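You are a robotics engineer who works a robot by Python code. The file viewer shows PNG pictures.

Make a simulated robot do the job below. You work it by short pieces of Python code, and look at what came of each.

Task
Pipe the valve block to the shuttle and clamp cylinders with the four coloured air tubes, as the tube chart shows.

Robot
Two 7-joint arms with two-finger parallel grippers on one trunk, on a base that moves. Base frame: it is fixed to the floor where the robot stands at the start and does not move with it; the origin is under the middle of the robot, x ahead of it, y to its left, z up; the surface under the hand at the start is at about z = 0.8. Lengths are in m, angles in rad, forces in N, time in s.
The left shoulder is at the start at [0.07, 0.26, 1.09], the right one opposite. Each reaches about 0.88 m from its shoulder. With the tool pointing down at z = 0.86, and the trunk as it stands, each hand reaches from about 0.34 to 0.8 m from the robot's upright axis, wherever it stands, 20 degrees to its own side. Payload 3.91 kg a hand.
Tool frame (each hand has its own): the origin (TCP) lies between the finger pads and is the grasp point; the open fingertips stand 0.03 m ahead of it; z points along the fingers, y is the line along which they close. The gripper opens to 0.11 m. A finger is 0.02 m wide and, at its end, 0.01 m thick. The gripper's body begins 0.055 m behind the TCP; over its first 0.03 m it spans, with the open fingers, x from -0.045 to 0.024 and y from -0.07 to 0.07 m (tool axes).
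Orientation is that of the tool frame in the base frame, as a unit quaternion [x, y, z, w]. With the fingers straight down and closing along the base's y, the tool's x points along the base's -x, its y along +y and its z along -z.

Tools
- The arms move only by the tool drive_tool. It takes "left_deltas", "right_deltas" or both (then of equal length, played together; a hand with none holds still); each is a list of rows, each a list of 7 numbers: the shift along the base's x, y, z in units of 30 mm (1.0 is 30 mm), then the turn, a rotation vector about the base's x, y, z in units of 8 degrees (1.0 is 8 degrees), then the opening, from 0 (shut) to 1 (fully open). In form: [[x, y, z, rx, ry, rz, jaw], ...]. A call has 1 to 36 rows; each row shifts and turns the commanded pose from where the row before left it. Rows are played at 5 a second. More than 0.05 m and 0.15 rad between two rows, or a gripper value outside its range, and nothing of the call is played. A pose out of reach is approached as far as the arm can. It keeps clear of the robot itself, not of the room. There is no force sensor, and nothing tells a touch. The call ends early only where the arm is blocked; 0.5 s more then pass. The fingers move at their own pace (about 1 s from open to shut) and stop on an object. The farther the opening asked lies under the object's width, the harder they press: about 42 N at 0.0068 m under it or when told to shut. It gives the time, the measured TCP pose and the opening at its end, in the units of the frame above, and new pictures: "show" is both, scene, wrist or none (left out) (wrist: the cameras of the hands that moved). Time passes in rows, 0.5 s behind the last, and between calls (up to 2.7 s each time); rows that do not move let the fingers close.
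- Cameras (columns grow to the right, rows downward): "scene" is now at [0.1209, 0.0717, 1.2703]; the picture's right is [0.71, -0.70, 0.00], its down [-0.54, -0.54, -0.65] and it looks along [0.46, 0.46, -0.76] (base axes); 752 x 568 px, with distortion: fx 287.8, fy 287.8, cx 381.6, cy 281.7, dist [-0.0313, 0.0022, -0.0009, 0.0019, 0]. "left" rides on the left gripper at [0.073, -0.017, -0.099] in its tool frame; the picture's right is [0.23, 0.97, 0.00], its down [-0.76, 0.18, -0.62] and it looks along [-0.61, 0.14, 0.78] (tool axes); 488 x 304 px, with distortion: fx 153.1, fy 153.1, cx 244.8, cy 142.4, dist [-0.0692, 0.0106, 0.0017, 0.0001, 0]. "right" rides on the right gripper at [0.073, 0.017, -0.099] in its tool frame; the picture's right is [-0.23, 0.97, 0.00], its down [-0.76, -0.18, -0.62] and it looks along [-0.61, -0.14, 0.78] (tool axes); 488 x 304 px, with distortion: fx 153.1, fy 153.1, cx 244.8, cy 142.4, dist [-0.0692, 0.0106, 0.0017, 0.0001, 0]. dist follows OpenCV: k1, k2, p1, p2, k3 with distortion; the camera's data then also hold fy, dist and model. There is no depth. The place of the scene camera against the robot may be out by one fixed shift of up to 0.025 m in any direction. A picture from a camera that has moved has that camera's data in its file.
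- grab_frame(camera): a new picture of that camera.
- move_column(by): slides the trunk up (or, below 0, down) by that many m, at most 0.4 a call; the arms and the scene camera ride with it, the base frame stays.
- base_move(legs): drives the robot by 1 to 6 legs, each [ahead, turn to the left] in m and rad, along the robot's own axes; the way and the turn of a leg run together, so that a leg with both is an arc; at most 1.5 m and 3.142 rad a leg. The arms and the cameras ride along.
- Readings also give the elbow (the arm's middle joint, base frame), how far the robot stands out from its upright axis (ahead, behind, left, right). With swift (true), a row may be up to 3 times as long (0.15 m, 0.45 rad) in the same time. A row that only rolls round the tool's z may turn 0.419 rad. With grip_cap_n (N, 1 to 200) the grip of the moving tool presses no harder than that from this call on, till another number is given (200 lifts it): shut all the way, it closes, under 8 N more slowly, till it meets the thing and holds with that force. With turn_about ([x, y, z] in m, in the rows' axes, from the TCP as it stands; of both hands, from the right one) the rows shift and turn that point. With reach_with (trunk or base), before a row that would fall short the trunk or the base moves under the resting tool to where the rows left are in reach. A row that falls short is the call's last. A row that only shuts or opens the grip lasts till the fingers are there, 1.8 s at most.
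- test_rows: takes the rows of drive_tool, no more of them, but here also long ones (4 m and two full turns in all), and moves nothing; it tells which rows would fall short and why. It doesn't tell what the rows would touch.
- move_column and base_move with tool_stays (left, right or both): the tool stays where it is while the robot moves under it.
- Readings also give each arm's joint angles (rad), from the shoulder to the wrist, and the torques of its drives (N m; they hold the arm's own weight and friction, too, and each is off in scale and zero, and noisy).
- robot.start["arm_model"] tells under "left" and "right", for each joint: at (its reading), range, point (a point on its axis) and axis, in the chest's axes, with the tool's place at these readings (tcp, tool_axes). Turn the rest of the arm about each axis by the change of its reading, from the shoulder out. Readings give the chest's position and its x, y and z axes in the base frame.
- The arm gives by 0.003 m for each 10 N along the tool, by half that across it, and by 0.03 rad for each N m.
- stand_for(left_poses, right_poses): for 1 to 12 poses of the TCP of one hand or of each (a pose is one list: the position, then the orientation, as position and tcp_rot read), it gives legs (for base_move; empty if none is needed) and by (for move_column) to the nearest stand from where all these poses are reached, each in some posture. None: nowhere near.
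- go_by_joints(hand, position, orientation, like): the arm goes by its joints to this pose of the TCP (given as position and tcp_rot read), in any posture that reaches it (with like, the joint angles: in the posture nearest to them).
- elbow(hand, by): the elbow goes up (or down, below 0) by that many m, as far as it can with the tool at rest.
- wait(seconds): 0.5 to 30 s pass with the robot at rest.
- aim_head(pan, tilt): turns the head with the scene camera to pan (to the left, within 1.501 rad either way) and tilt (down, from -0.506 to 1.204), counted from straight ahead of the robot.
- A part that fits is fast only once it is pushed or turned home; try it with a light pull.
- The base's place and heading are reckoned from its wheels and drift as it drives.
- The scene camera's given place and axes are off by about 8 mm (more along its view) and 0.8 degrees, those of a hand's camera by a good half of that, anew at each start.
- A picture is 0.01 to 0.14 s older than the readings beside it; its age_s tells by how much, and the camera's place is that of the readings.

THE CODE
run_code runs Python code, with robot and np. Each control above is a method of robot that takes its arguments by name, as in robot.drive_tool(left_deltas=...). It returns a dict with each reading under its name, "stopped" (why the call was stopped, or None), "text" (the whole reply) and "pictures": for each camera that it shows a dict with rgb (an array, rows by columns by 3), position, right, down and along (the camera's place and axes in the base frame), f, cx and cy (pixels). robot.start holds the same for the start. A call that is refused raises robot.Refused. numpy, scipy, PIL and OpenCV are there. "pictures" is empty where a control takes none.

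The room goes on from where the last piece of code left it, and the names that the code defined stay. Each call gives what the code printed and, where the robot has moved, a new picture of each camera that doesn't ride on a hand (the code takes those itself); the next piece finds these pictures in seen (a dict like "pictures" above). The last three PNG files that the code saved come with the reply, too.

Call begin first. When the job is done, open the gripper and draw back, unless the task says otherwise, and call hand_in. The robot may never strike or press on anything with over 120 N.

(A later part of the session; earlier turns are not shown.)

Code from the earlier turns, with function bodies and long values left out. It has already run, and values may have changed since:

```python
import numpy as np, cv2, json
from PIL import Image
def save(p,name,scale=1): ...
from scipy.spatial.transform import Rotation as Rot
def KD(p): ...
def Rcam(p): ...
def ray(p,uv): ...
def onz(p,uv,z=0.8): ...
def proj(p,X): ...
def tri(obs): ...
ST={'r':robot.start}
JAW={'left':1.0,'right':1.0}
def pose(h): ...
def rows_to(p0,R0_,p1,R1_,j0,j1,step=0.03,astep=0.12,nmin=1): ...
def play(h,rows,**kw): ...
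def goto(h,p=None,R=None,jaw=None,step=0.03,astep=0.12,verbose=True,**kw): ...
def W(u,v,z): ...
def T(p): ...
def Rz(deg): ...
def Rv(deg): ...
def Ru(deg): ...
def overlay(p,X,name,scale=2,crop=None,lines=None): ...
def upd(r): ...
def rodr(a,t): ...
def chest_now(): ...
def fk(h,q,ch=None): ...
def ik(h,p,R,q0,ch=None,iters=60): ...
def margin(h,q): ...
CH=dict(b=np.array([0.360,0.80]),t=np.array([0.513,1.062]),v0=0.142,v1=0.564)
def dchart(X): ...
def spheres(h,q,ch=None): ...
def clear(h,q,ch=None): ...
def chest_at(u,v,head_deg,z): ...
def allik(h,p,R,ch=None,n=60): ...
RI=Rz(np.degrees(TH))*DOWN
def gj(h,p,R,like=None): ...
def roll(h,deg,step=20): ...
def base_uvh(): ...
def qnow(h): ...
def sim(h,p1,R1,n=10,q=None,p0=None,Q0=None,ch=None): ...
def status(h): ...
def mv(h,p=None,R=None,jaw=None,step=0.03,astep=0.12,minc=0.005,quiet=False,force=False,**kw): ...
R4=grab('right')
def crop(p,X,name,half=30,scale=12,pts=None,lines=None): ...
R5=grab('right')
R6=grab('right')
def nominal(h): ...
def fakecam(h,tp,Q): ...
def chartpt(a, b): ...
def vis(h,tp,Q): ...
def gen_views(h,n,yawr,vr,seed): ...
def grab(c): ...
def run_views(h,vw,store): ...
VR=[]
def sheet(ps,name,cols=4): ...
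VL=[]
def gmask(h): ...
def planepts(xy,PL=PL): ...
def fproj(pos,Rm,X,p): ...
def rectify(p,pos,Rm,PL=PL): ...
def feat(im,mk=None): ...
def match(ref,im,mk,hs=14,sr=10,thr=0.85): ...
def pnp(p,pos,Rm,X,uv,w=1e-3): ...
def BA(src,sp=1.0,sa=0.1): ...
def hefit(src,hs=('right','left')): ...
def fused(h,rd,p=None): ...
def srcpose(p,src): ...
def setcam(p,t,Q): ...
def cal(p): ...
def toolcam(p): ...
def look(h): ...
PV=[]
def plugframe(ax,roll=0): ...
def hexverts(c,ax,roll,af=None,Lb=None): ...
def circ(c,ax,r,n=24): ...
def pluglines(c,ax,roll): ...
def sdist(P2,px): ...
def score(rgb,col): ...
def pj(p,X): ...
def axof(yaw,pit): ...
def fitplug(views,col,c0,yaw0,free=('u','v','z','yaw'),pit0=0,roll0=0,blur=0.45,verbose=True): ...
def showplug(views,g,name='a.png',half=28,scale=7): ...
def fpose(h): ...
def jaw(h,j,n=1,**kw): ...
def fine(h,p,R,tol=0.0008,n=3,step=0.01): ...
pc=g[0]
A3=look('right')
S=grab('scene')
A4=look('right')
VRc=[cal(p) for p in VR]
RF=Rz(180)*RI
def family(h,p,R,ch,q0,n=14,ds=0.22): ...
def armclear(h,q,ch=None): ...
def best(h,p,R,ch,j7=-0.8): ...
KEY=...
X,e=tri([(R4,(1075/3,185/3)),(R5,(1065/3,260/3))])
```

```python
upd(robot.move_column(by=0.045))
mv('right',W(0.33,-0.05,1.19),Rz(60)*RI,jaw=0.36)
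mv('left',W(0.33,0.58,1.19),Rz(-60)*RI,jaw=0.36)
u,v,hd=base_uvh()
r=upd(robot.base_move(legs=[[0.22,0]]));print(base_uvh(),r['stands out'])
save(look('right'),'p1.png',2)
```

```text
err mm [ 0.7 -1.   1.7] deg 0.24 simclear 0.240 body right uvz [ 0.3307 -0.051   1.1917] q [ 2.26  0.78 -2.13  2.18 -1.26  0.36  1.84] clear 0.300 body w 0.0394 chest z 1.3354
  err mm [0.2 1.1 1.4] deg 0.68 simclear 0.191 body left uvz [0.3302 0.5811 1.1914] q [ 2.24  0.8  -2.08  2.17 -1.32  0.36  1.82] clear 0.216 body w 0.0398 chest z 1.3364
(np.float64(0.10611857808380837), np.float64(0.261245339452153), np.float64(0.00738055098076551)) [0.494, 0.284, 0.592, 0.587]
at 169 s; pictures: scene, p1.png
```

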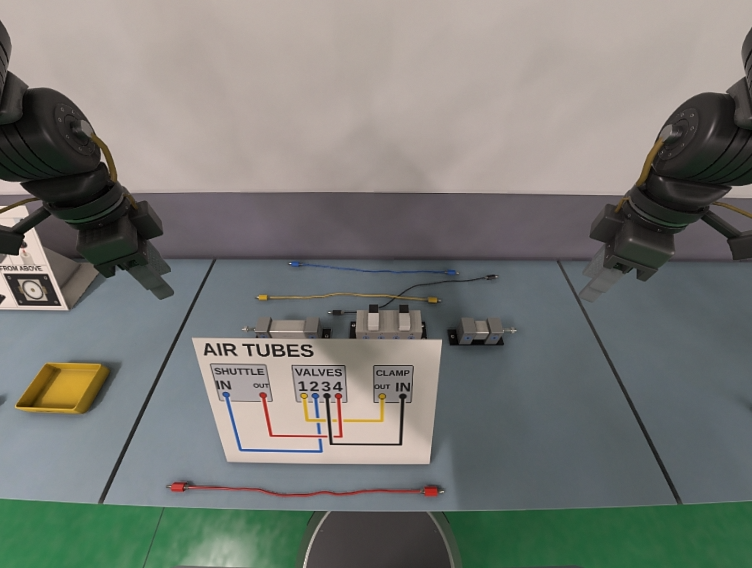

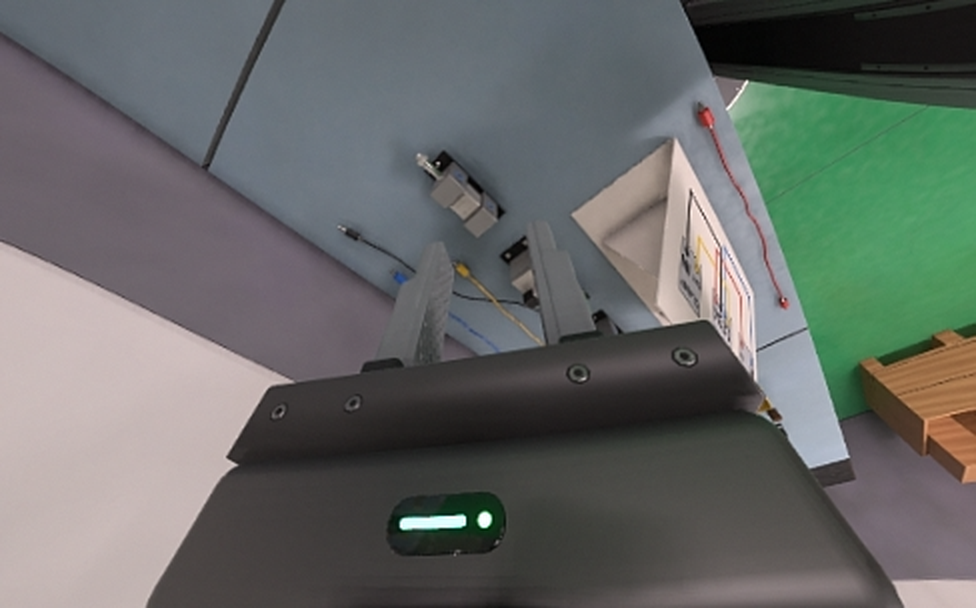

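```python
mv('right',W(0.42,-0.2,1.05),Rz(120)*RI)
C1=look('right')
u,v,hd=base_uvh()
overlay(C1,None,'p1.png',3,None,[[W(u-0.037,v+s*0.103,z) for z in np.linspace(0.3,1.1,9)] for s in (1,-1)]+[[W(0.27,vv,0.8) for vv in np.linspace(-0.2,0.7,10)]]);
```

```text
err mm [ 5.3  0.3 -3.6] deg 0.16 simclear 0.241 body right uvz [ 0.4253 -0.1997  1.0464] q [ 2.13  1.41 -2.33  2.34 -1.36 -0.08  0.38] clear 0.296 body w 0.0394 chest z 1.3378
at 171 s; pictures: scene, p1.png
```

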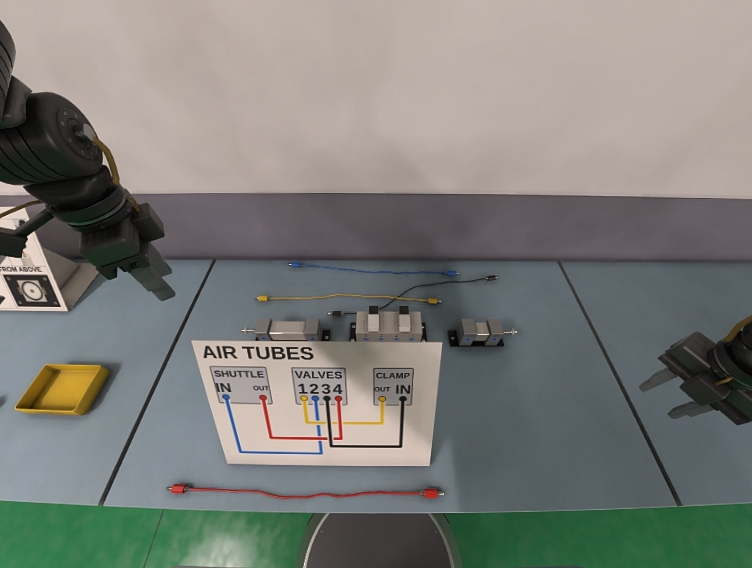

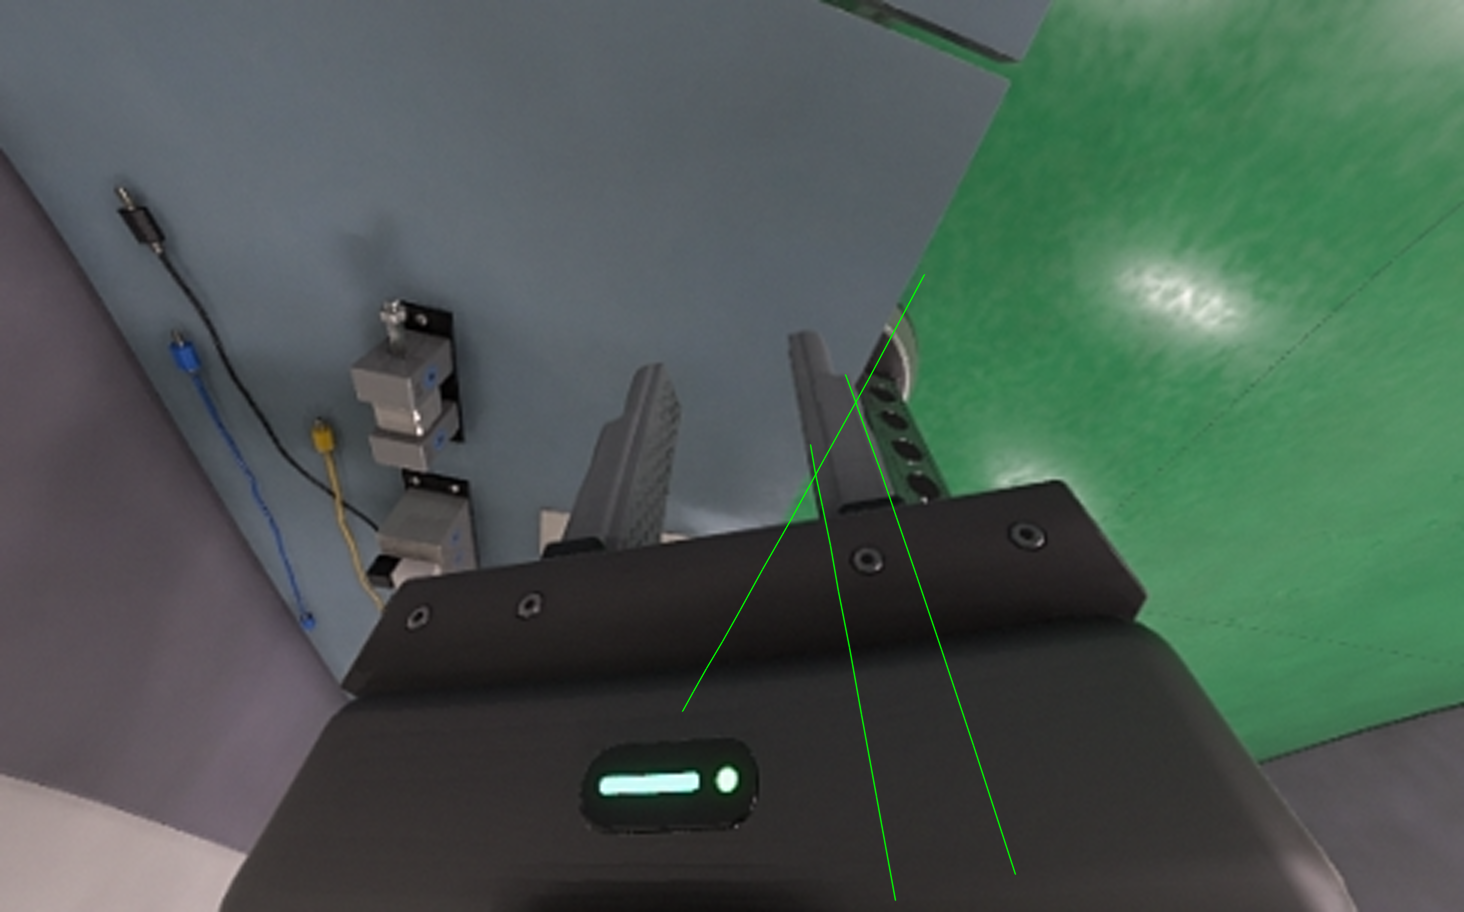

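```python
mv('right',W(0.42,-0.2,1.05),Ru(20)*Rz(100)*RI,jaw=1.0)
C1=look('right')
overlay(C1,None,'p1.png',3,None,[[W(u-0.037,v+s*0.103,z) for z in np.linspace(0.3,1.1,9)] for s in (1,-1)]+[[W(0.27,vv,0.8) for vv in np.linspace(-0.2,0.7,10)]]);
```

```text
err mm [-0.2  0.7  1.9] deg 0.24 simclear 0.300 body right uvz [ 0.4198 -0.1993  1.0519] q [ 2.15  1.62 -2.26  2.17 -1.31  0.21  0.4 ] clear 0.340 body w 0.1101 chest z 1.34
at 173 s; pictures: scene, p1.png
```

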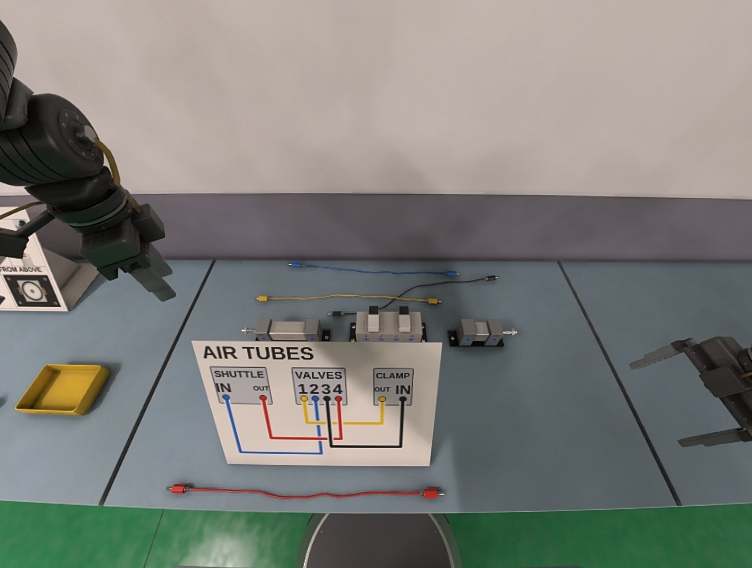

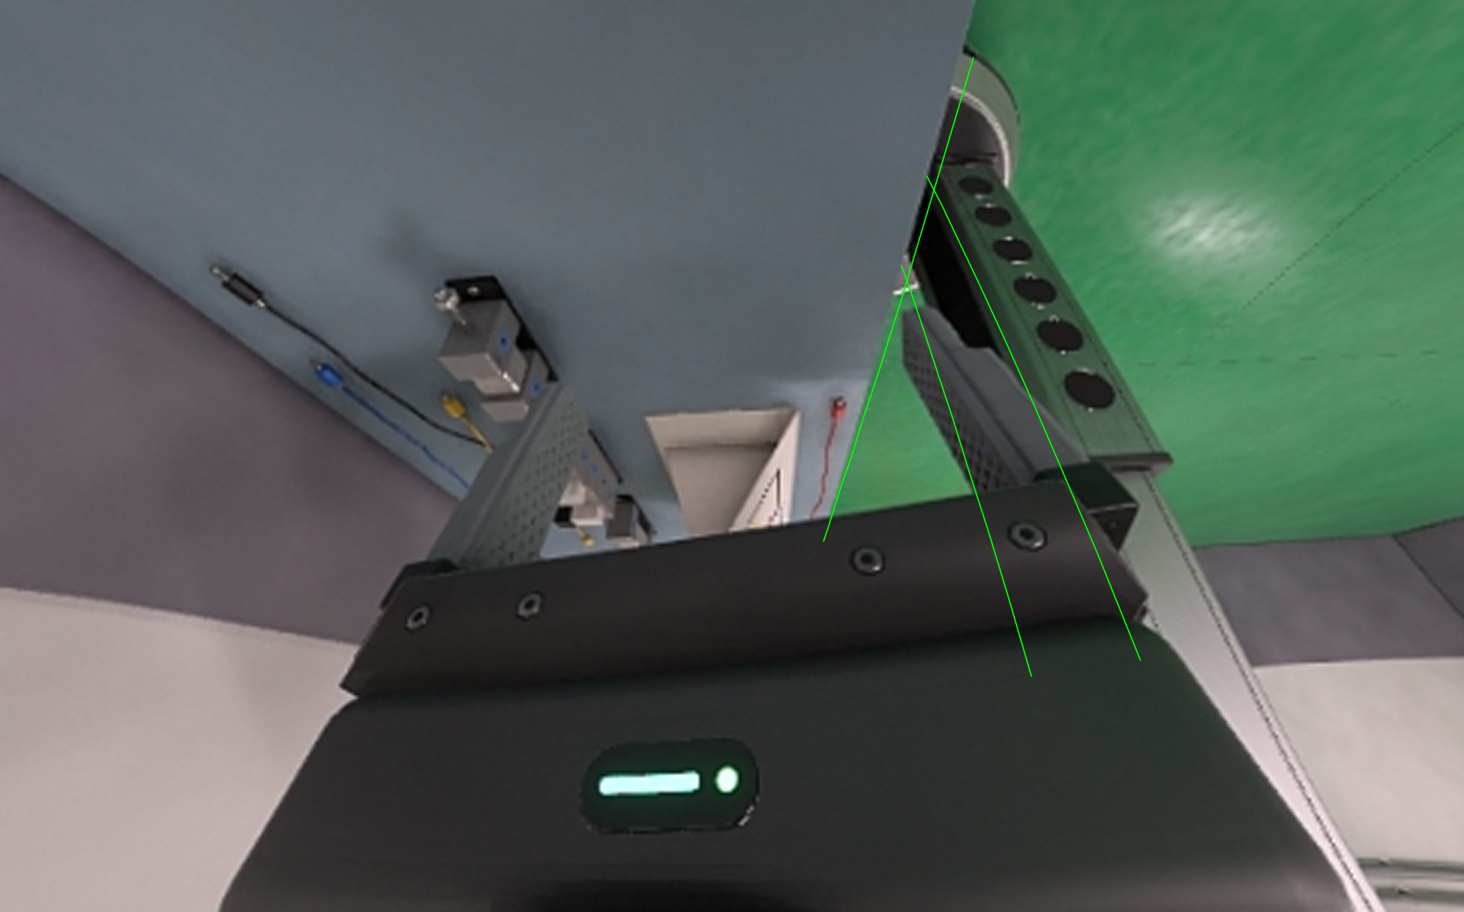

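```python
mv('right',W(0.48,-0.15,1.08),Rz(60)*RI,jaw=1.0)
r=upd(robot.base_move(legs=[[0.14,0]]));print(base_uvh())
r=upd(robot.aim_head(pan=0.0,tilt=1.1))
S5=grab('scene');print(T(S5['position']));overlay(S5,None,'p1.png',4,(170,170,620,400));
```

```text
err mm [ 0.2  1.8 -0.5] deg 0.52 simclear 0.263 body right uvz [ 0.4802 -0.1482  1.0795] q [ 2.06  1.16 -2.2   2.3  -1.32  0.02  1.62] clear 0.260 body w 0.1101 chest z 1.3389
(np.float64(0.25097350585469913), np.float64(0.2657542085442887), np.float64(0.013380550980765515))
[0.3831 0.2667 1.4987]
at 178 s; pictures: scene, p1.png
```

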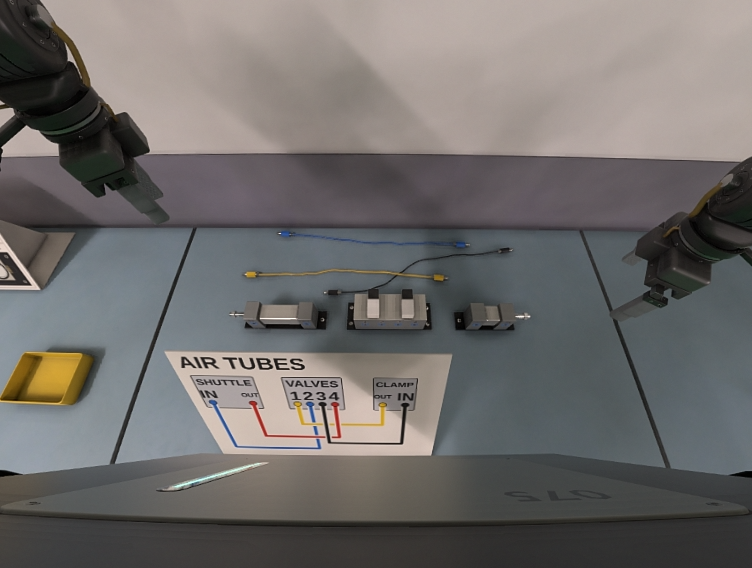

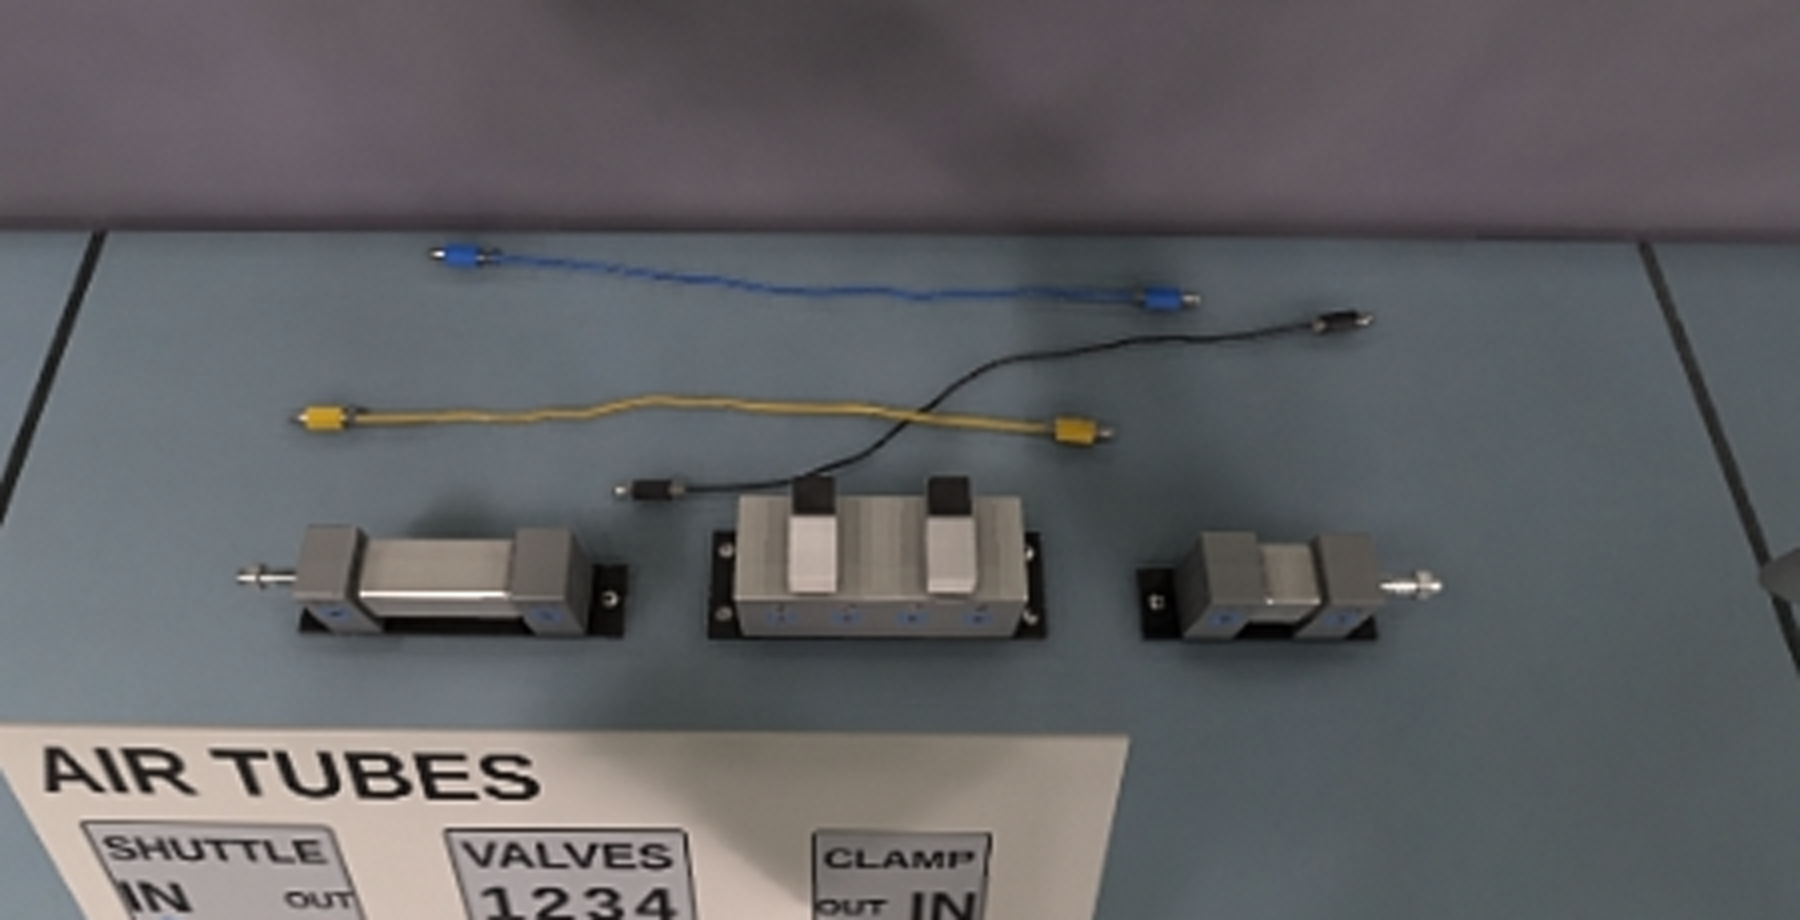

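```python
SV=[]
for (u,v,z,yw) in [(0.56,-0.10,1.0,55),(0.58,-0.02,0.93,50),(0.57,0.04,0.90,70),(0.59,-0.04,0.89,35)]:
    mv('right',W(u,v,z),Rz(yw)*RI);SV.append(look('right'))
Image.fromarray(np.vstack([np.hstack([overlay(p,None,'t.jpg',2) for p in SV[i:i+2]]) for i in (0,2)])).save('p1.png')
```

```text
err mm [-0.9  0.5 -0.2] deg 0.19 simclear 0.184 body right uvz [ 0.5591 -0.0995  0.9998] q [ 1.77  1.08 -2.22  2.5  -1.19 -0.32  1.95] clear 0.184 body w 0.1101 chest z 1.3331
  err mm [ 3.   0.5 -0.9] deg 0.16 simclear 0.109 body right uvz [ 0.583  -0.0195  0.9291] q [ 1.51  0.74 -2.18  2.34 -1.1  -0.47  2.2 ] clear 0.109 body w 0.1101 chest z 1.3335
  err mm [-2.5  0.5  1.5] deg 0.32 simclear 0.065 j6 right uvz [0.5675 0.0405 0.9015] q [ 1.4   0.52 -2.19  2.28 -1.1  -0.55  2.03] clear 0.065 j6 w 0.1101 chest z 1.3387
STOPPED: stopped in row 5 (right hand): the arm was blocked; the commanded pose is now the measured one
!! stopped in row 5 (right hand): the arm was blocked; the commanded pose is now the measured one
  err mm [-12.8  64.7  11. ] deg 20.60 simclear 0.071 body right uvz [0.5772 0.0247 0.901 ] q [ 1.37  0.72 -2.13  2.25 -0.98 -0.51  2.02] clear 0.084 body w 0.105 chest z 1.3376
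Traceback (most recent call last):
  File "code36", line 4, in <module>
    mv('right',W(u,v,z),Rz(yw)*RI);SV.append(look('right'))
    ~~^^^^^^^^^^^^^^^^^^^^^^^^^^^^
  File "code17", line 13, in mv
    if r.get('short') or r.get('stopped'): raise Exception('move short/stopped')
                                           ^^^^^^^^^^^^^^^^^^^^^^^^^^^^^^^^^^^^^
Exception: move short/stopped
at 183 s; pictures: scene
```

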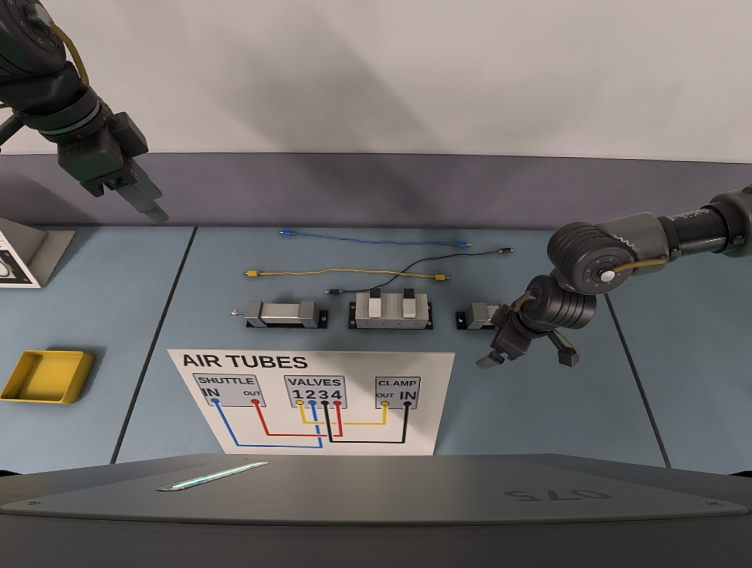

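```python
print(ST['r']['text'])
C=look('right')
Image.fromarray(np.vstack([np.hstack([overlay(p,None,'t.jpg',2) for p in (SV+[C])[i:i+2]]) for i in (0,2)])).save('p1.png')
```

```text
time: 183.5
left_position: [0.5264, 0.7413, 1.1896]
left_tcp_rot: [0.39, 0.921, 0.001, 0.003]
left_width: 0.0398
left_joint angles: [2.227, 0.806, -2.082, 2.168, -1.314, 0.349, 1.812]
left_joint torques: [15.52, -7.82, 9.49, -4.03, 0.09, 0.04, 0.0]
left_elbow: [0.3492, 0.889, 1.4976]
right_position: [0.5555, 0.1588, 0.901]
right_tcp_rot: [-0.562, 0.826, 0.043, 0.012]
right_width: 0.105
right_joint angles: [1.37, 0.719, -2.128, 2.25, -0.984, -0.513, 2.016]
right_joint torques: [16.4, 1.23, 4.67, 3.38, 0.45, 0.46, 0.0]
right_elbow: [0.6589, -0.0656, 1.2648]
right joints allow a turn about the tool's z of: [0.873, -5.061]
trunk travel left (down, up): [-0.849, 0.091]
robot x, y, heading: [0.1817, 0.3169, 0.251]
stands out: [0.497, 0.284, 0.599, 0.562]
chest position: [0.1805, 0.3224, 1.3376]
chest axes: [[0.9688, 0.2478, 0.0017], [-0.2478, 0.9688, -0.0052], [-0.003, 0.0046, 1.0]]
head pan, tilt: [0.0, 1.1]
stopped in row 5 (right hand): the arm was blocked; the commanded pose is now the measured one
at 183 s; pictures: p1.png
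```

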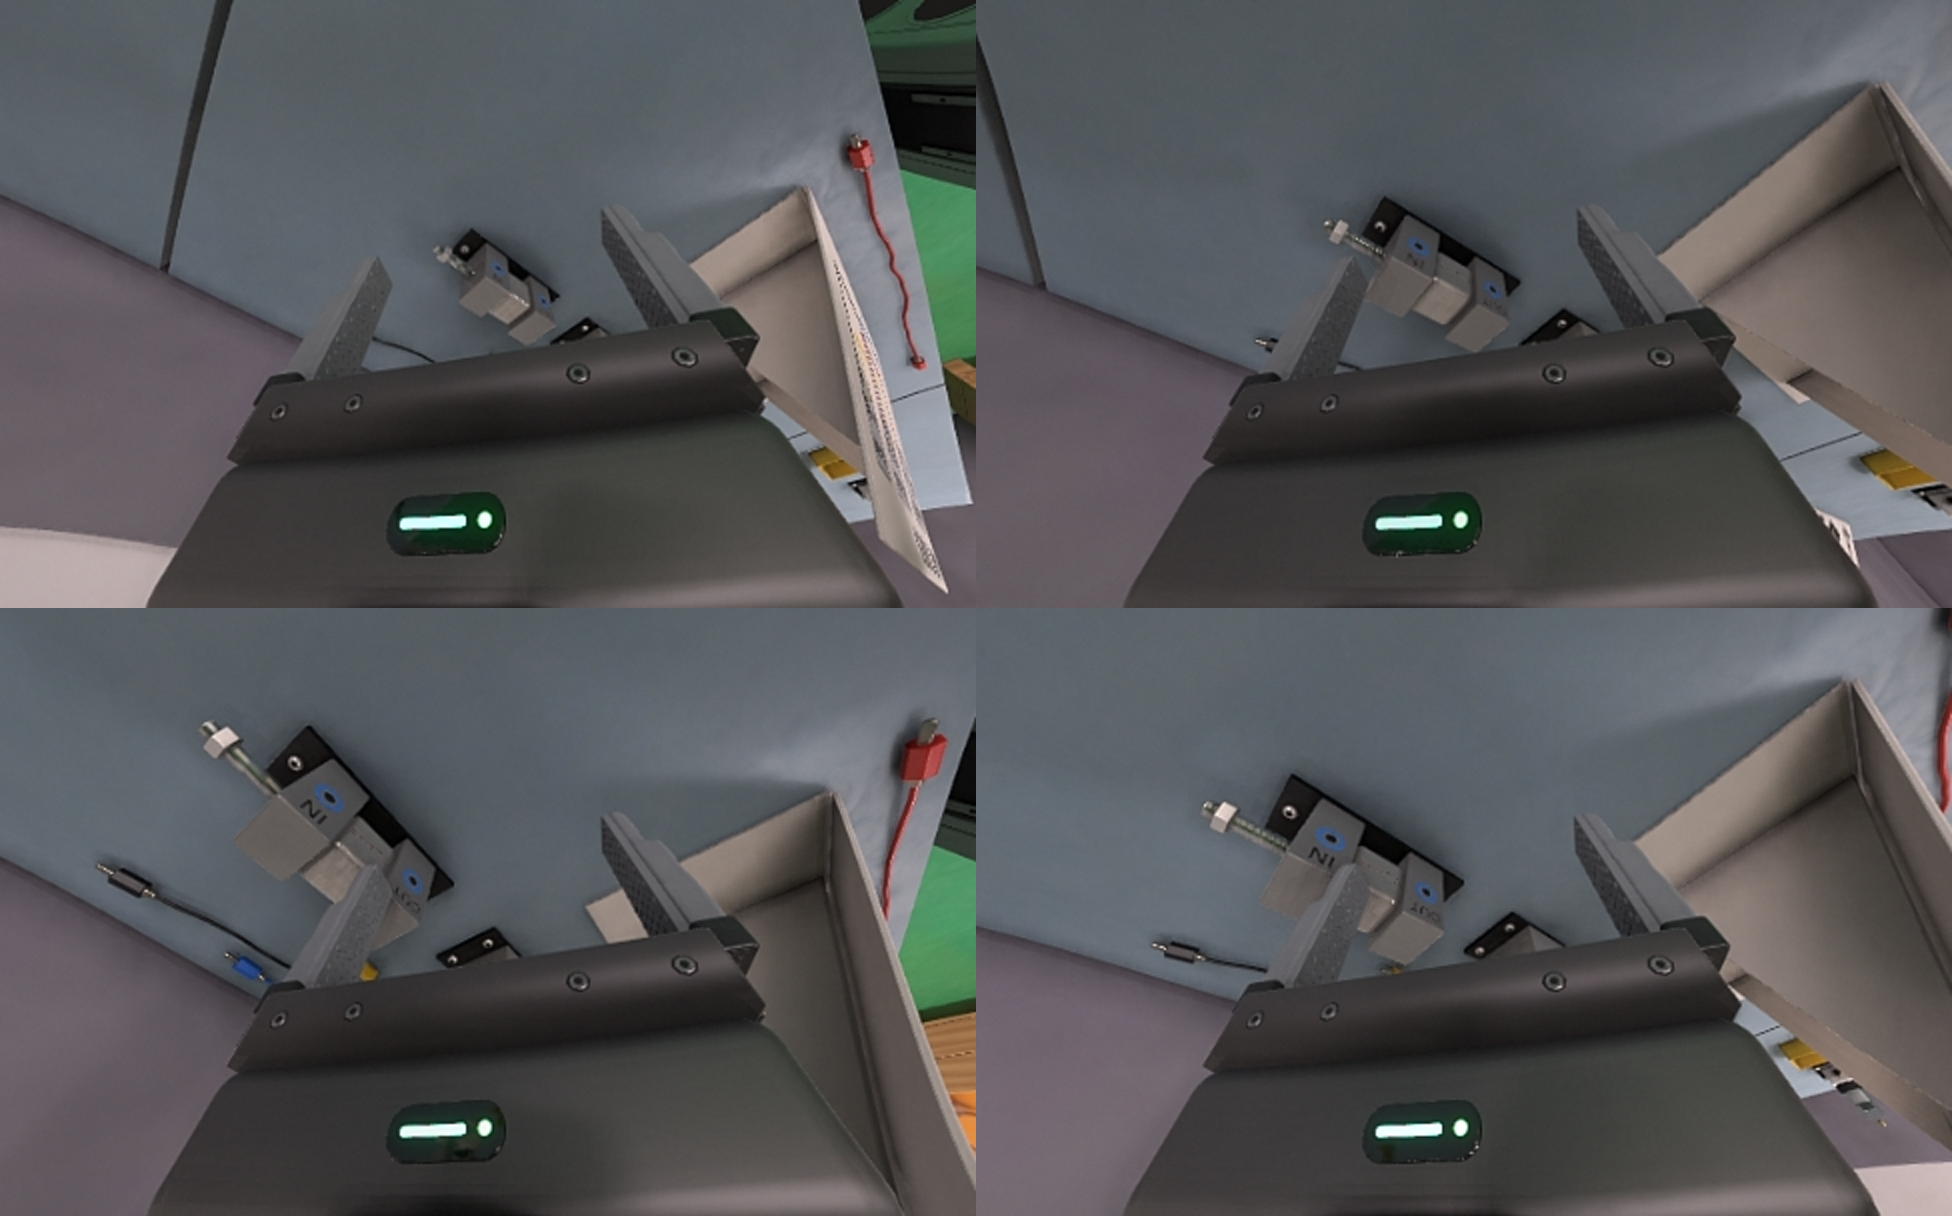

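```python
p,Q=pose('right')
play('right',rows_to(p,Q,p+W(-0.014,0.012,0.003),Q,1,1,0.006));status('right');print(ST['r']['chest axes'],ST['r']['right_joint torques'])
p,Q=pose('right')
play('right',rows_to(p,Q,p+W(-0.005,0,0.06),Rz(60)*RI,1,1,0.012));status('right');print(ST['r']['chest axes'],ST['r']['robot x, y, heading'])
C2=look('right');save(C2,'p1.png',3)
for n,pts in dict(INtopFR=[(280,795),None,None]).items(): pass
ob=lambda k,x,y:(SV[k],((x-(976 if k%2 else 0))/2-.25,(y-(608 if k>=2 else 0))/2-.25))
for n,o in dict(IN=[ob(0,497,268),ob(1,1418,246),ob(2,329,797)],OUT=[ob(0,543,301),ob(1,1492,289),ob(2,412,881)],topBR=[ob(0,459,294),ob(1,1364,292),ob(2,233,841)],topFR=[ob(0,486,277),ob(1,1397,253),ob(2,280,795)],foot=[ob(0,806,187),ob(1,1879,84),ob(2,831,790)]).items():
    X,e=tri(o);print(n,T(X),e)
```

```text
right uvz [0.5662 0.0311 0.901 ] q [ 1.37  0.65 -2.15  2.29 -1.02 -0.55  2.16] clear 0.071 body w 0.1093 chest z 1.3391
[[0.9684, 0.2494, -0.0004], [-0.2494, 0.9684, 0.0003], [0.0005, -0.0002, 1.0]] [16.31, 0.35, 4.39, 3.01, 0.07, 0.39, 0.19]
right uvz [0.5594 0.0309 0.9617] q [ 1.54  0.54 -2.16  2.47 -1.19 -0.48  2.38] clear 0.055 body w 0.1093 chest z 1.3404
[[0.9684, 0.2494, -0.0003], [-0.2494, 0.9684, -0.0003], [0.0002, 0.0003, 1.0]] [0.1817, 0.3169, 0.253]
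IN [ 0.6295 -0.026   0.8419] [array([ 0.2, -0.3]), array([-0.2,  0.1]), array([-0.2,  0.5])]
OUT [0.6271 0.0407 0.8452] [array([ 0.1, -0.3]), array([-0. ,  0.3]), array([-0.1,  0.1])]
topBR [ 0.6703 -0.0423  0.8662] [array([-0.2,  1.6]), array([0.1, 0.2]), array([ 1.1, -3.3])]
topFR [ 0.629  -0.0398  0.8685] [array([ 0.7, -0.9]), array([-1.4,  1.6]), array([ 1., -0.])]
foot [0.3575 0.1612 0.8042] [array([-1. , -0.4]), array([-0.2, -0.4]), array([1.4, 1.2])]
at 187 s; pictures: scene, p1.png
```

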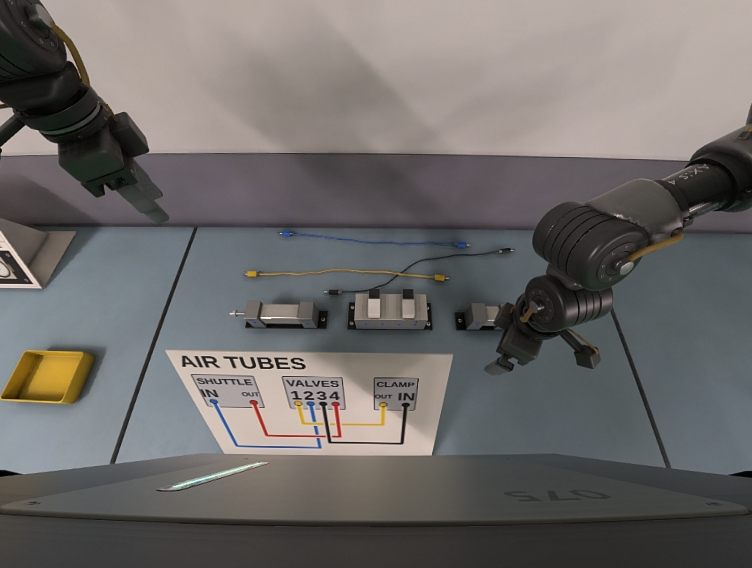

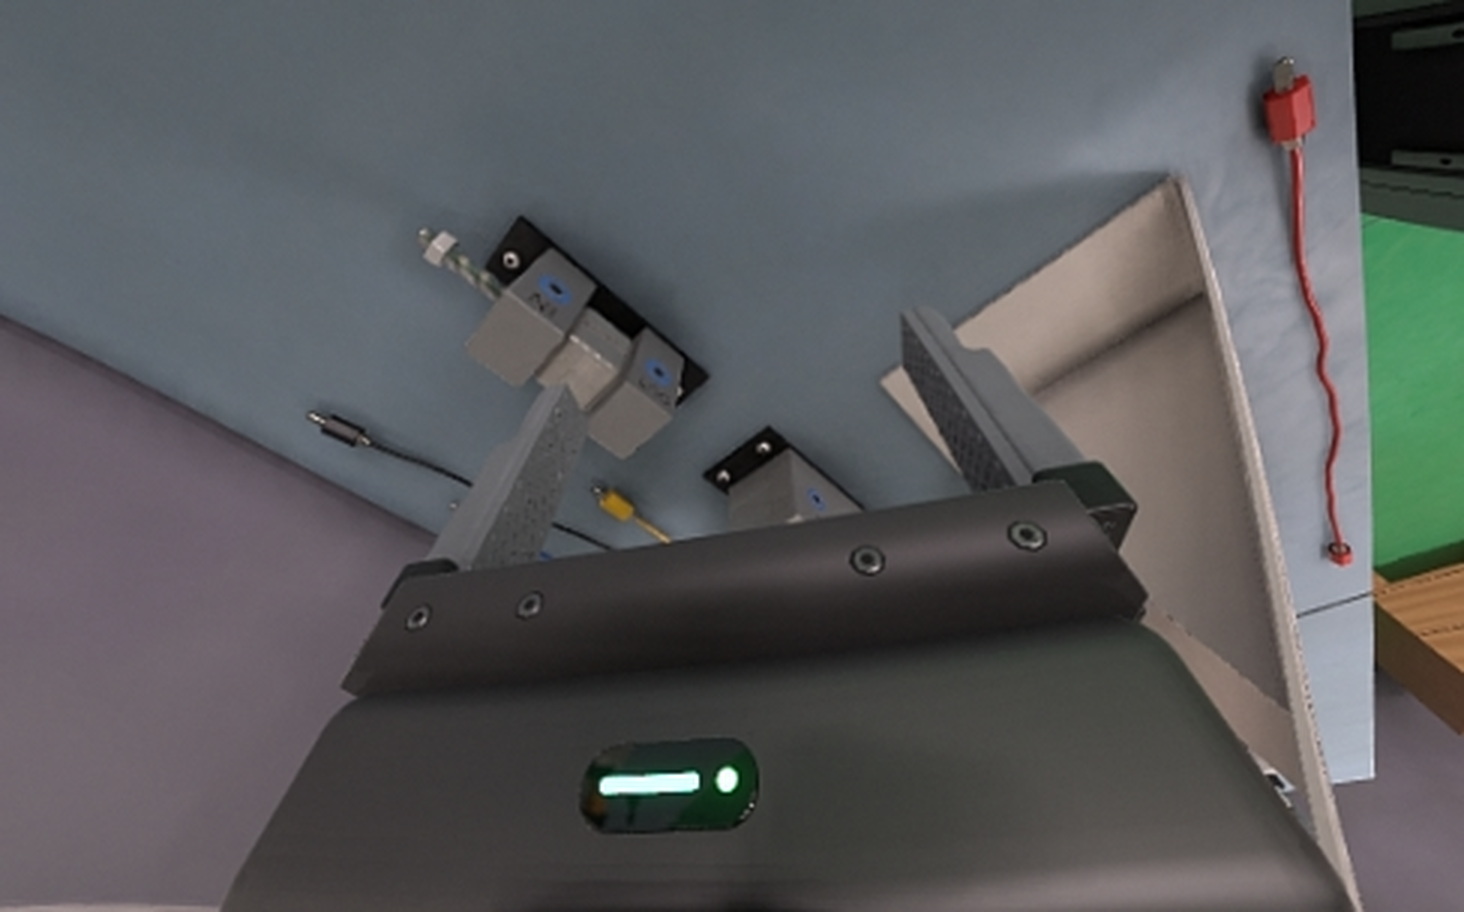

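```python
BOX=dict(clamp=(.626,.674,-.046,.062,.8,.873),crod=(.638,.662,-.095,-.04,.8,.855),valve=(.624,.70,.145,.33,.8,.885),sol=(.63,.705,.17,.30,.8,.915),
         shut=(.622,.674,.405,.595,.8,.875),srod=(.635,.66,.59,.645,.8,.855),plates=(.622,.702,-.07,.62,.8,.809),table=(.27,.95,-1.5,2,.75,.801),wall=(.945,1.2,-2,2,0,3),
         foot=(.357,.556,.158,.586,.8,.806))
def dbox(Xt,b):
    lo=np.array(b[0::2]);hi=np.array(b[1::2]);d=np.maximum(lo-Xt,Xt-hi)
    return np.linalg.norm(np.maximum(d,0),axis=1)+np.minimum(d.max(1),0)
GUS=[0.228,0.505]
def dgus(Xt):
    # triangular gussets: behind the chart, under the line from the foot's back edge to the chart at z=0.99
    a=np.array([0.545,0.805]);b=np.array([0.475,1.0]);t=(b-a)/np.linalg.norm(b-a);n=np.array([t[1],-t[0]])
    d2=np.maximum((Xt[:,[0,2]]-a)@n,0);dv=np.maximum(np.min([np.abs(Xt[:,1]-g) for g in GUS],0)-0.012,0)
    front=((Xt[:,[0,2]]-CH['b'])@np.array([-0.866,0.5])>0)
    return np.where(front,1,np.hypot(d2,dv))
def toolpts(w,h):
    P=[];N=[]
    for s in(1,-1):
        for x in(-.01,.01):
            for z,th in[(.03,.01),(.015,.01),(.005,.017),(-.015,.017),(-.04,.018)]:
                for y in(0,th):P.append((x,s*(w/2+y),z));N.append('finger')
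    for x in(-.045,-.01,.024):
        for y in np.linspace(-.07,.07,8):
            for z in(-.055,-.085):P.append((x,y,z));N.append('body')
    for x in(-.05,.035):
        for y in(-.07,0,.07):P.append((x,y,-.125));N.append('body')
    return np.array(P),N
HELD={'left':None,'right':None}
def clear(h,q,ch=None,w=None,skip=()):
    S,N=spheres(h,q,ch);k=[i for i,n in enumerate(N) if n!='body'];S=S[k];N=[N[i] for i in k]
    _,_,tc,Rt=fk(h,q,ch)
    if w is None:w=max(JAW[h]*0.11,ST['r'][h+'_width'])
    P,N2=toolpts(w,h)
    if HELD[h] is not None:
        ax=np.array([1.,0,0]);c=np.array([0,0,.025])
        P=np.vstack([P,[c+ax*.027+(0,0,.003),c+ax*.012+(0,0,.008),c-ax*.02+(0,0,.008)]]);N2=N2+['plug']*3
    S=np.vstack([S,np.c_[tc+P@Rt.T,np.zeros(len(P))]]);N=N+N2;Xt=T(S[:,:3])
    D={'chart':dchart(S[:,:3])-0.003,'gusset':dgus(Xt)};D.update({k:dbox(Xt,b) for k,b in BOX.items()})
    bst=(9,'')
    for k,d in D.items():
        d=d-S[:,3]
        if k in skip or 'all' in skip: d=np.where([n in('finger','plug') for n in N],9,d)
        i=d.argmin();bst=min(bst,(d[i],N[i]+'-'+k))
    return bst
def sim(h,p1,R1,n=None,q=None,p0=None,Q0=None,ch=None,w=None,skip=()):
    if q is None: q=qnow(h)
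    if p0 is None: p0,Q0=pose(h)
    rv=(R1*Q0.inv()).as_rotvec();worst=(9,'');mm=9;allok=True
    if n is None:n=int(max(2,np.linalg.norm(p1-p0)/0.012,np.linalg.norm(rv)/0.1))
    for s in np.linspace(0,1,n+1)[1:]:
        q,ok=ik(h,p0+(p1-p0)*s,Rot.from_rotvec(rv*s)*Q0,q,ch);allok&=ok
        worst=min(worst,clear(h,q,ch,w,skip));mm=min(mm,margin(h,q).min())
    return allok,worst,mm,q
def mv(h,p=None,R=None,jaw=None,step=0.025,astep=0.12,minc=0.008,quiet=False,force=False,skip=(),**kw):
    p0,Q0=pose(h)
    if p is None:p=p0
    if R is None:R=Q0
    j=JAW[h] if jaw is None else jaw
    ok,w,mm,q=sim(h,p,R,w=max(j*0.11,ST['r'][h+'_width']),skip=skip)
    if not force and (w[0]<minc or not ok): raise Exception('sim ok %s clearance %s q %s'%(ok,w,np.round(q,2)))
    r=play(h,rows_to(p0,Q0,p,R,JAW[h],j,step,astep),**kw)
    p1,Q1=pose(h)
    if not quiet or r.get('short') or r.get('stopped'):
        print('  err mm',np.round(T(p1-p)*1000,1),'deg %.2f'%np.degrees((Q1*R.inv()).magnitude()),'simclear %.3f %s'%w,end=' ');status(h)
    if r.get('short') or r.get('stopped'): raise Exception('move short/stopped')
    return r
status('right')
mv('right',W(0.58,-0.08,1.0),Rz(70)*RI)
LV=[]
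for (u,v,z,yw) in [(0.68,0.62,1.12,-60),(0.69,0.42,1.05,-50),(0.68,0.56,0.99,-60),(0.62,0.68,0.98,-70)]:
    mv('left',W(u,v,z),Rz(yw)*RI,jaw=1.0,minc=0.02);LV.append(look('left'))
def boxlines(b):
    c=[[W(u,v,z) for u,v in[(b[0],b[2]),(b[1],b[2]),(b[1],b[3]),(b[0],b[3]),(b[0],b[2])]] for z in(b[4],b[5])]
    return c+[[c[0][i],c[1][i]] for i in range(4)]
def quad(ps,name,lines=None,pts=None):
    Image.fromarray(np.vstack([np.hstack([overlay(p,pts,'t.jpg',2,None,lines) for p in ps[i:i+2]]) for i in range(0,len(ps),2)])).save(name)
quad(LV,'p1.png')
```

```text
right uvz [0.5594 0.0309 0.9617] q [ 1.54  0.54 -2.16  2.47 -1.19 -0.48  2.38] clear 0.050 body-chart w 0.1093 chest z 1.3404
  err mm [0.8 1.3 0.4] deg 0.74 simclear 0.062 body-chart right uvz [ 0.5808 -0.0787  1.0004] q [ 1.7   1.01 -2.17  2.44 -1.18 -0.31  1.71] clear 0.105 finger-clamp w 0.1093 chest z 1.343
  err mm [-0.3  0.1  0.2] deg 0.43 simclear 0.110 finger-chart left uvz [0.6797 0.6201 1.1202] q [ 2.12  0.87 -2.18  2.18 -1.23  0.18  1.74] clear 0.109 finger-chart w 0.1101 chest z 1.3344
  err mm [1.2 1.6 0.1] deg 0.56 simclear 0.108 finger-chart left uvz [0.6912 0.4216 1.0501] q [ 1.84  0.34 -2.05  2.08 -1.11  0.06  2.36] clear 0.115 cam-chart w 0.1101 chest z 1.3326
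  err mm [ 0.3  0.5 -0.4] deg 0.23 simclear 0.085 cam-chart left uvz [0.6803 0.5605 0.9896] q [ 1.72  0.7  -2.16  2.09 -1.08 -0.14  1.83] clear 0.083 cam-chart w 0.1101 chest z 1.3415
  err mm [ 0.8 -0.5  0. ] deg 0.23 simclear 0.063 body-chart left uvz [0.6208 0.6795 0.98  ] q [ 1.68  1.11 -2.15  2.16 -1.14 -0.22  1.32] clear 0.062 body-chart w 0.1101 chest z 1.3439
at 197 s; pictures: scene, p1.png
```

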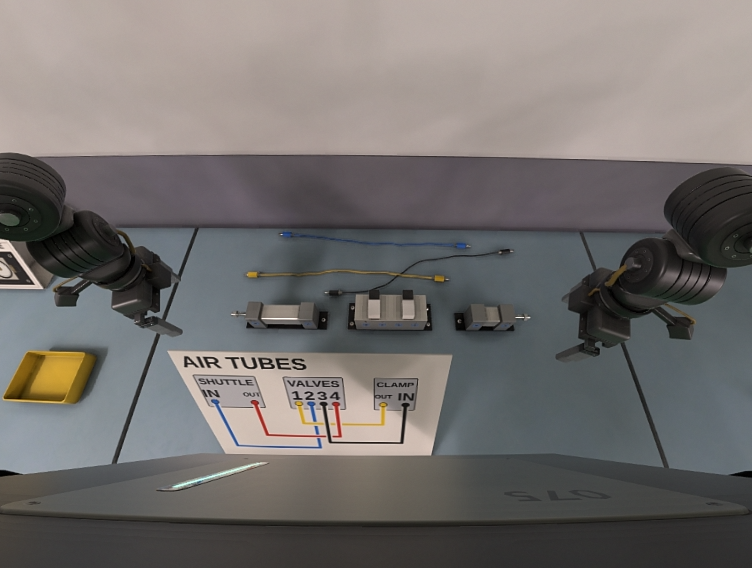

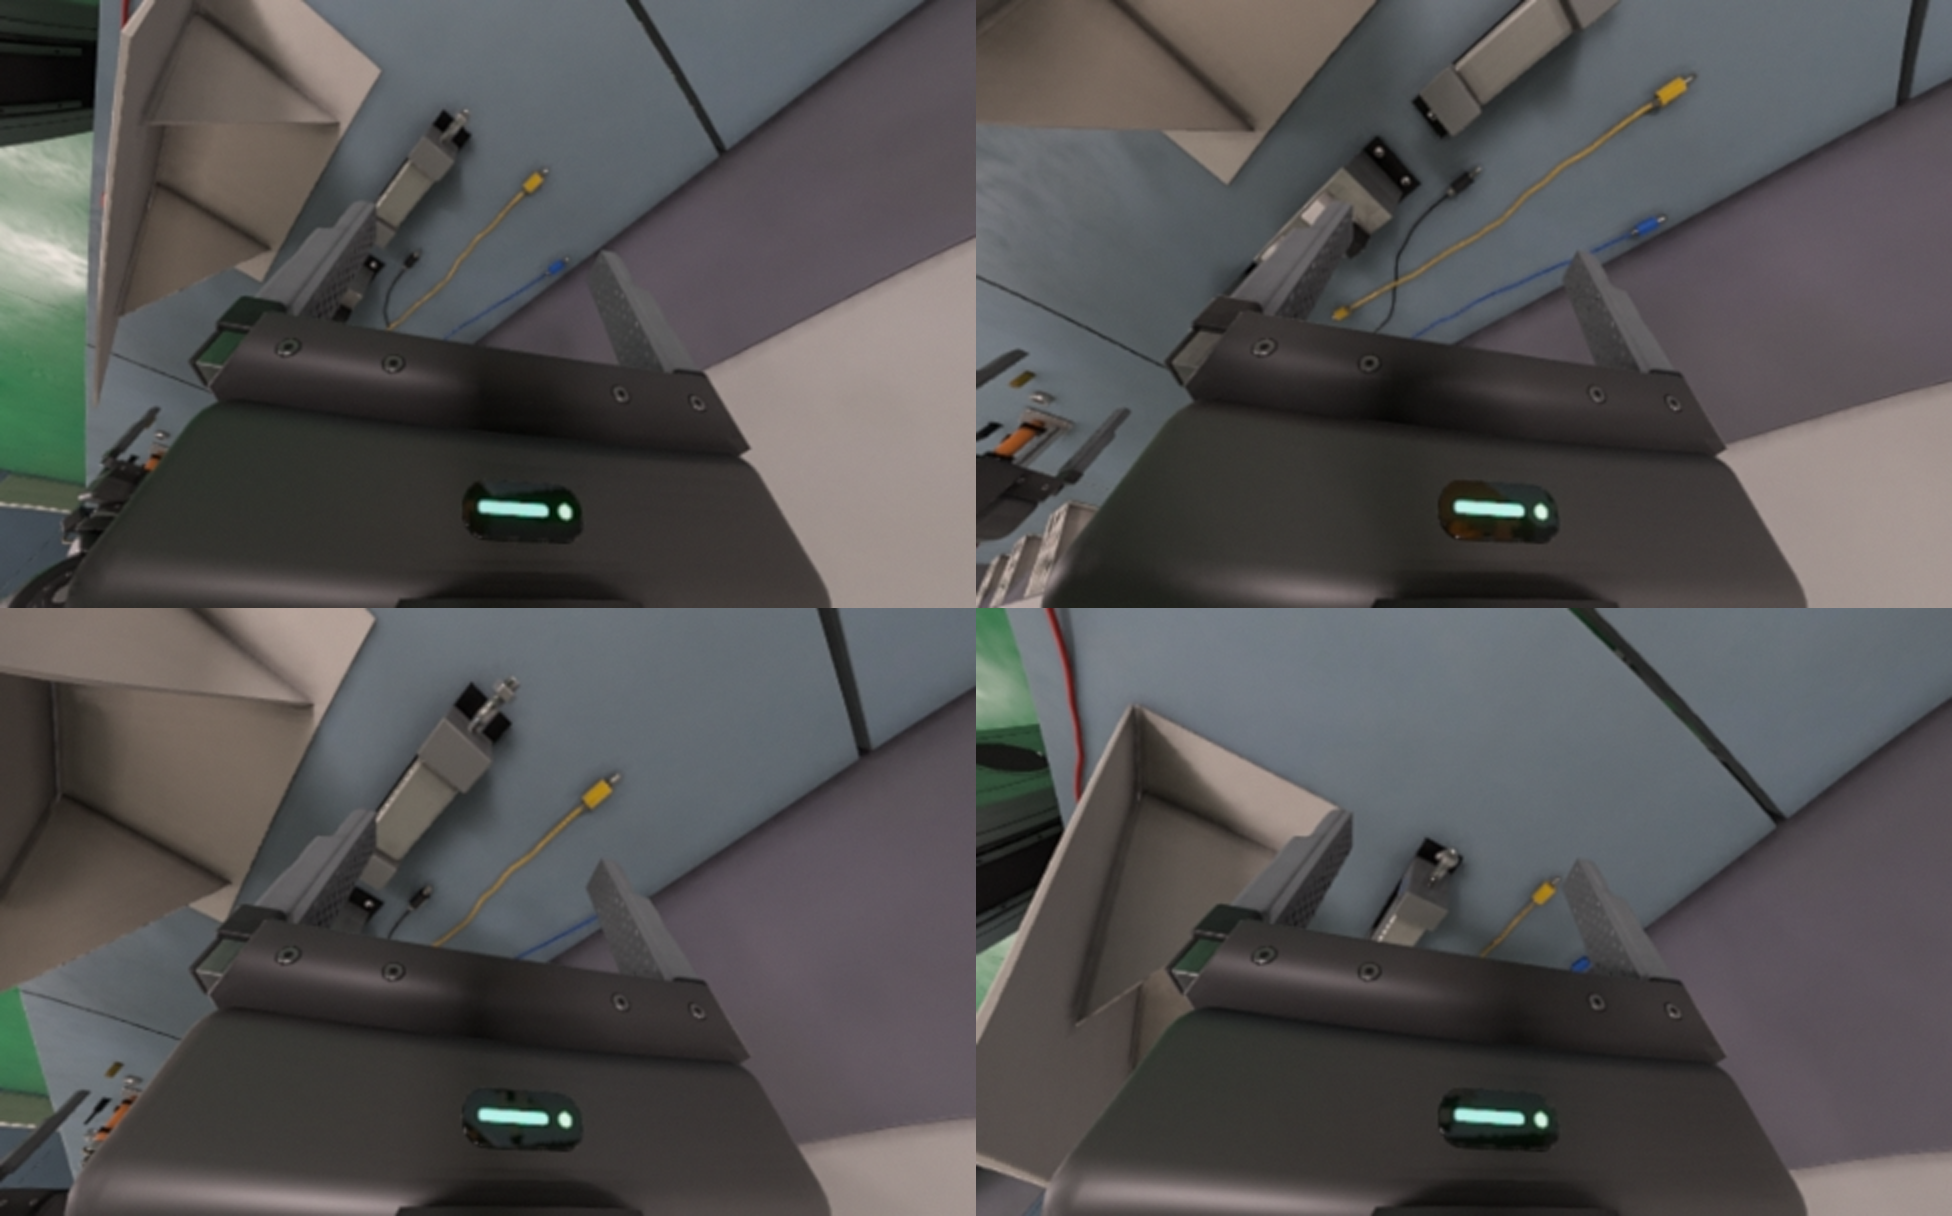

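```python
def obq(VS,k,x,y): return (VS[k],((x-(976 if k%2 else 0))/2-.25,(y-(608 if (k//2)%2 else 0))/2-.25))
o=lambda k,x,y:obq(LV,k,x,y)
for n,ob_ in dict(gusLbot=[o(0,337,122),o(2,311,705)],gusRbot=[o(0,271,247),o(1,1255,129),o(2,230,883)],gusLtop=[o(0,146,123),o(3,1077,1025)],footL=[o(0,381,71),o(2,374,622)],footR=[o(0,263,283),o(1,1228,184)],
    shTopLB=[o(0,453,155),o(2,491,762),o(3,1447,912)],shTopLF=[o(0,425,134),o(2,447,719)],tableBackL=[o(0,721,153),o(1,1901,106),o(2,862,755),o(3,1780,826)]).items():
    X,e=tri(ob_);print(n,T(X),np.abs(e).max())
print('chart TL on z=1.062',T(onz(LV[0],(125/2,28/2),1.062)),'TR',T(onz(LV[0],(98/2,404/2),1.062)),'BL',T(onz(LV[3],((1137-976)/2,(705-608)/2),0.803)))
L=sum([boxlines(BOX[k]) for k in['valve','sol','shut','clamp']],[])+[[chartpt(a,b) for a,b in[(0,0),(0,1),(.5,1),(1,1),(1,0)]]]
quad([LV[0],LV[1],cal(R6) if 'rd' in R6 else R6,C2],'p1.png',L)
```

```text
gusLbot [0.5299 0.4879 0.7841] 0.1
gusRbot [0.5382 0.2505 0.8059] 0.6
gusLtop [0.4784 0.4978 1.0075] 0.1
footL [0.543  0.5769 0.7874] 0.3
footR [0.5529 0.1735 0.8127] 0.6
shTopLB [0.664  0.5797 0.8772] 3.0
shTopLF [0.627  0.5717 0.8486] 0.6
tableBackL [0.9279 0.8159 0.8051] 1.0
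chart TL on z=1.062 [0.5029 0.5811 1.062 ] TR [0.5096 0.1659 1.062 ] BL [0.3586 0.5788 0.803 ]
at 197 s; pictures: p1.png
```

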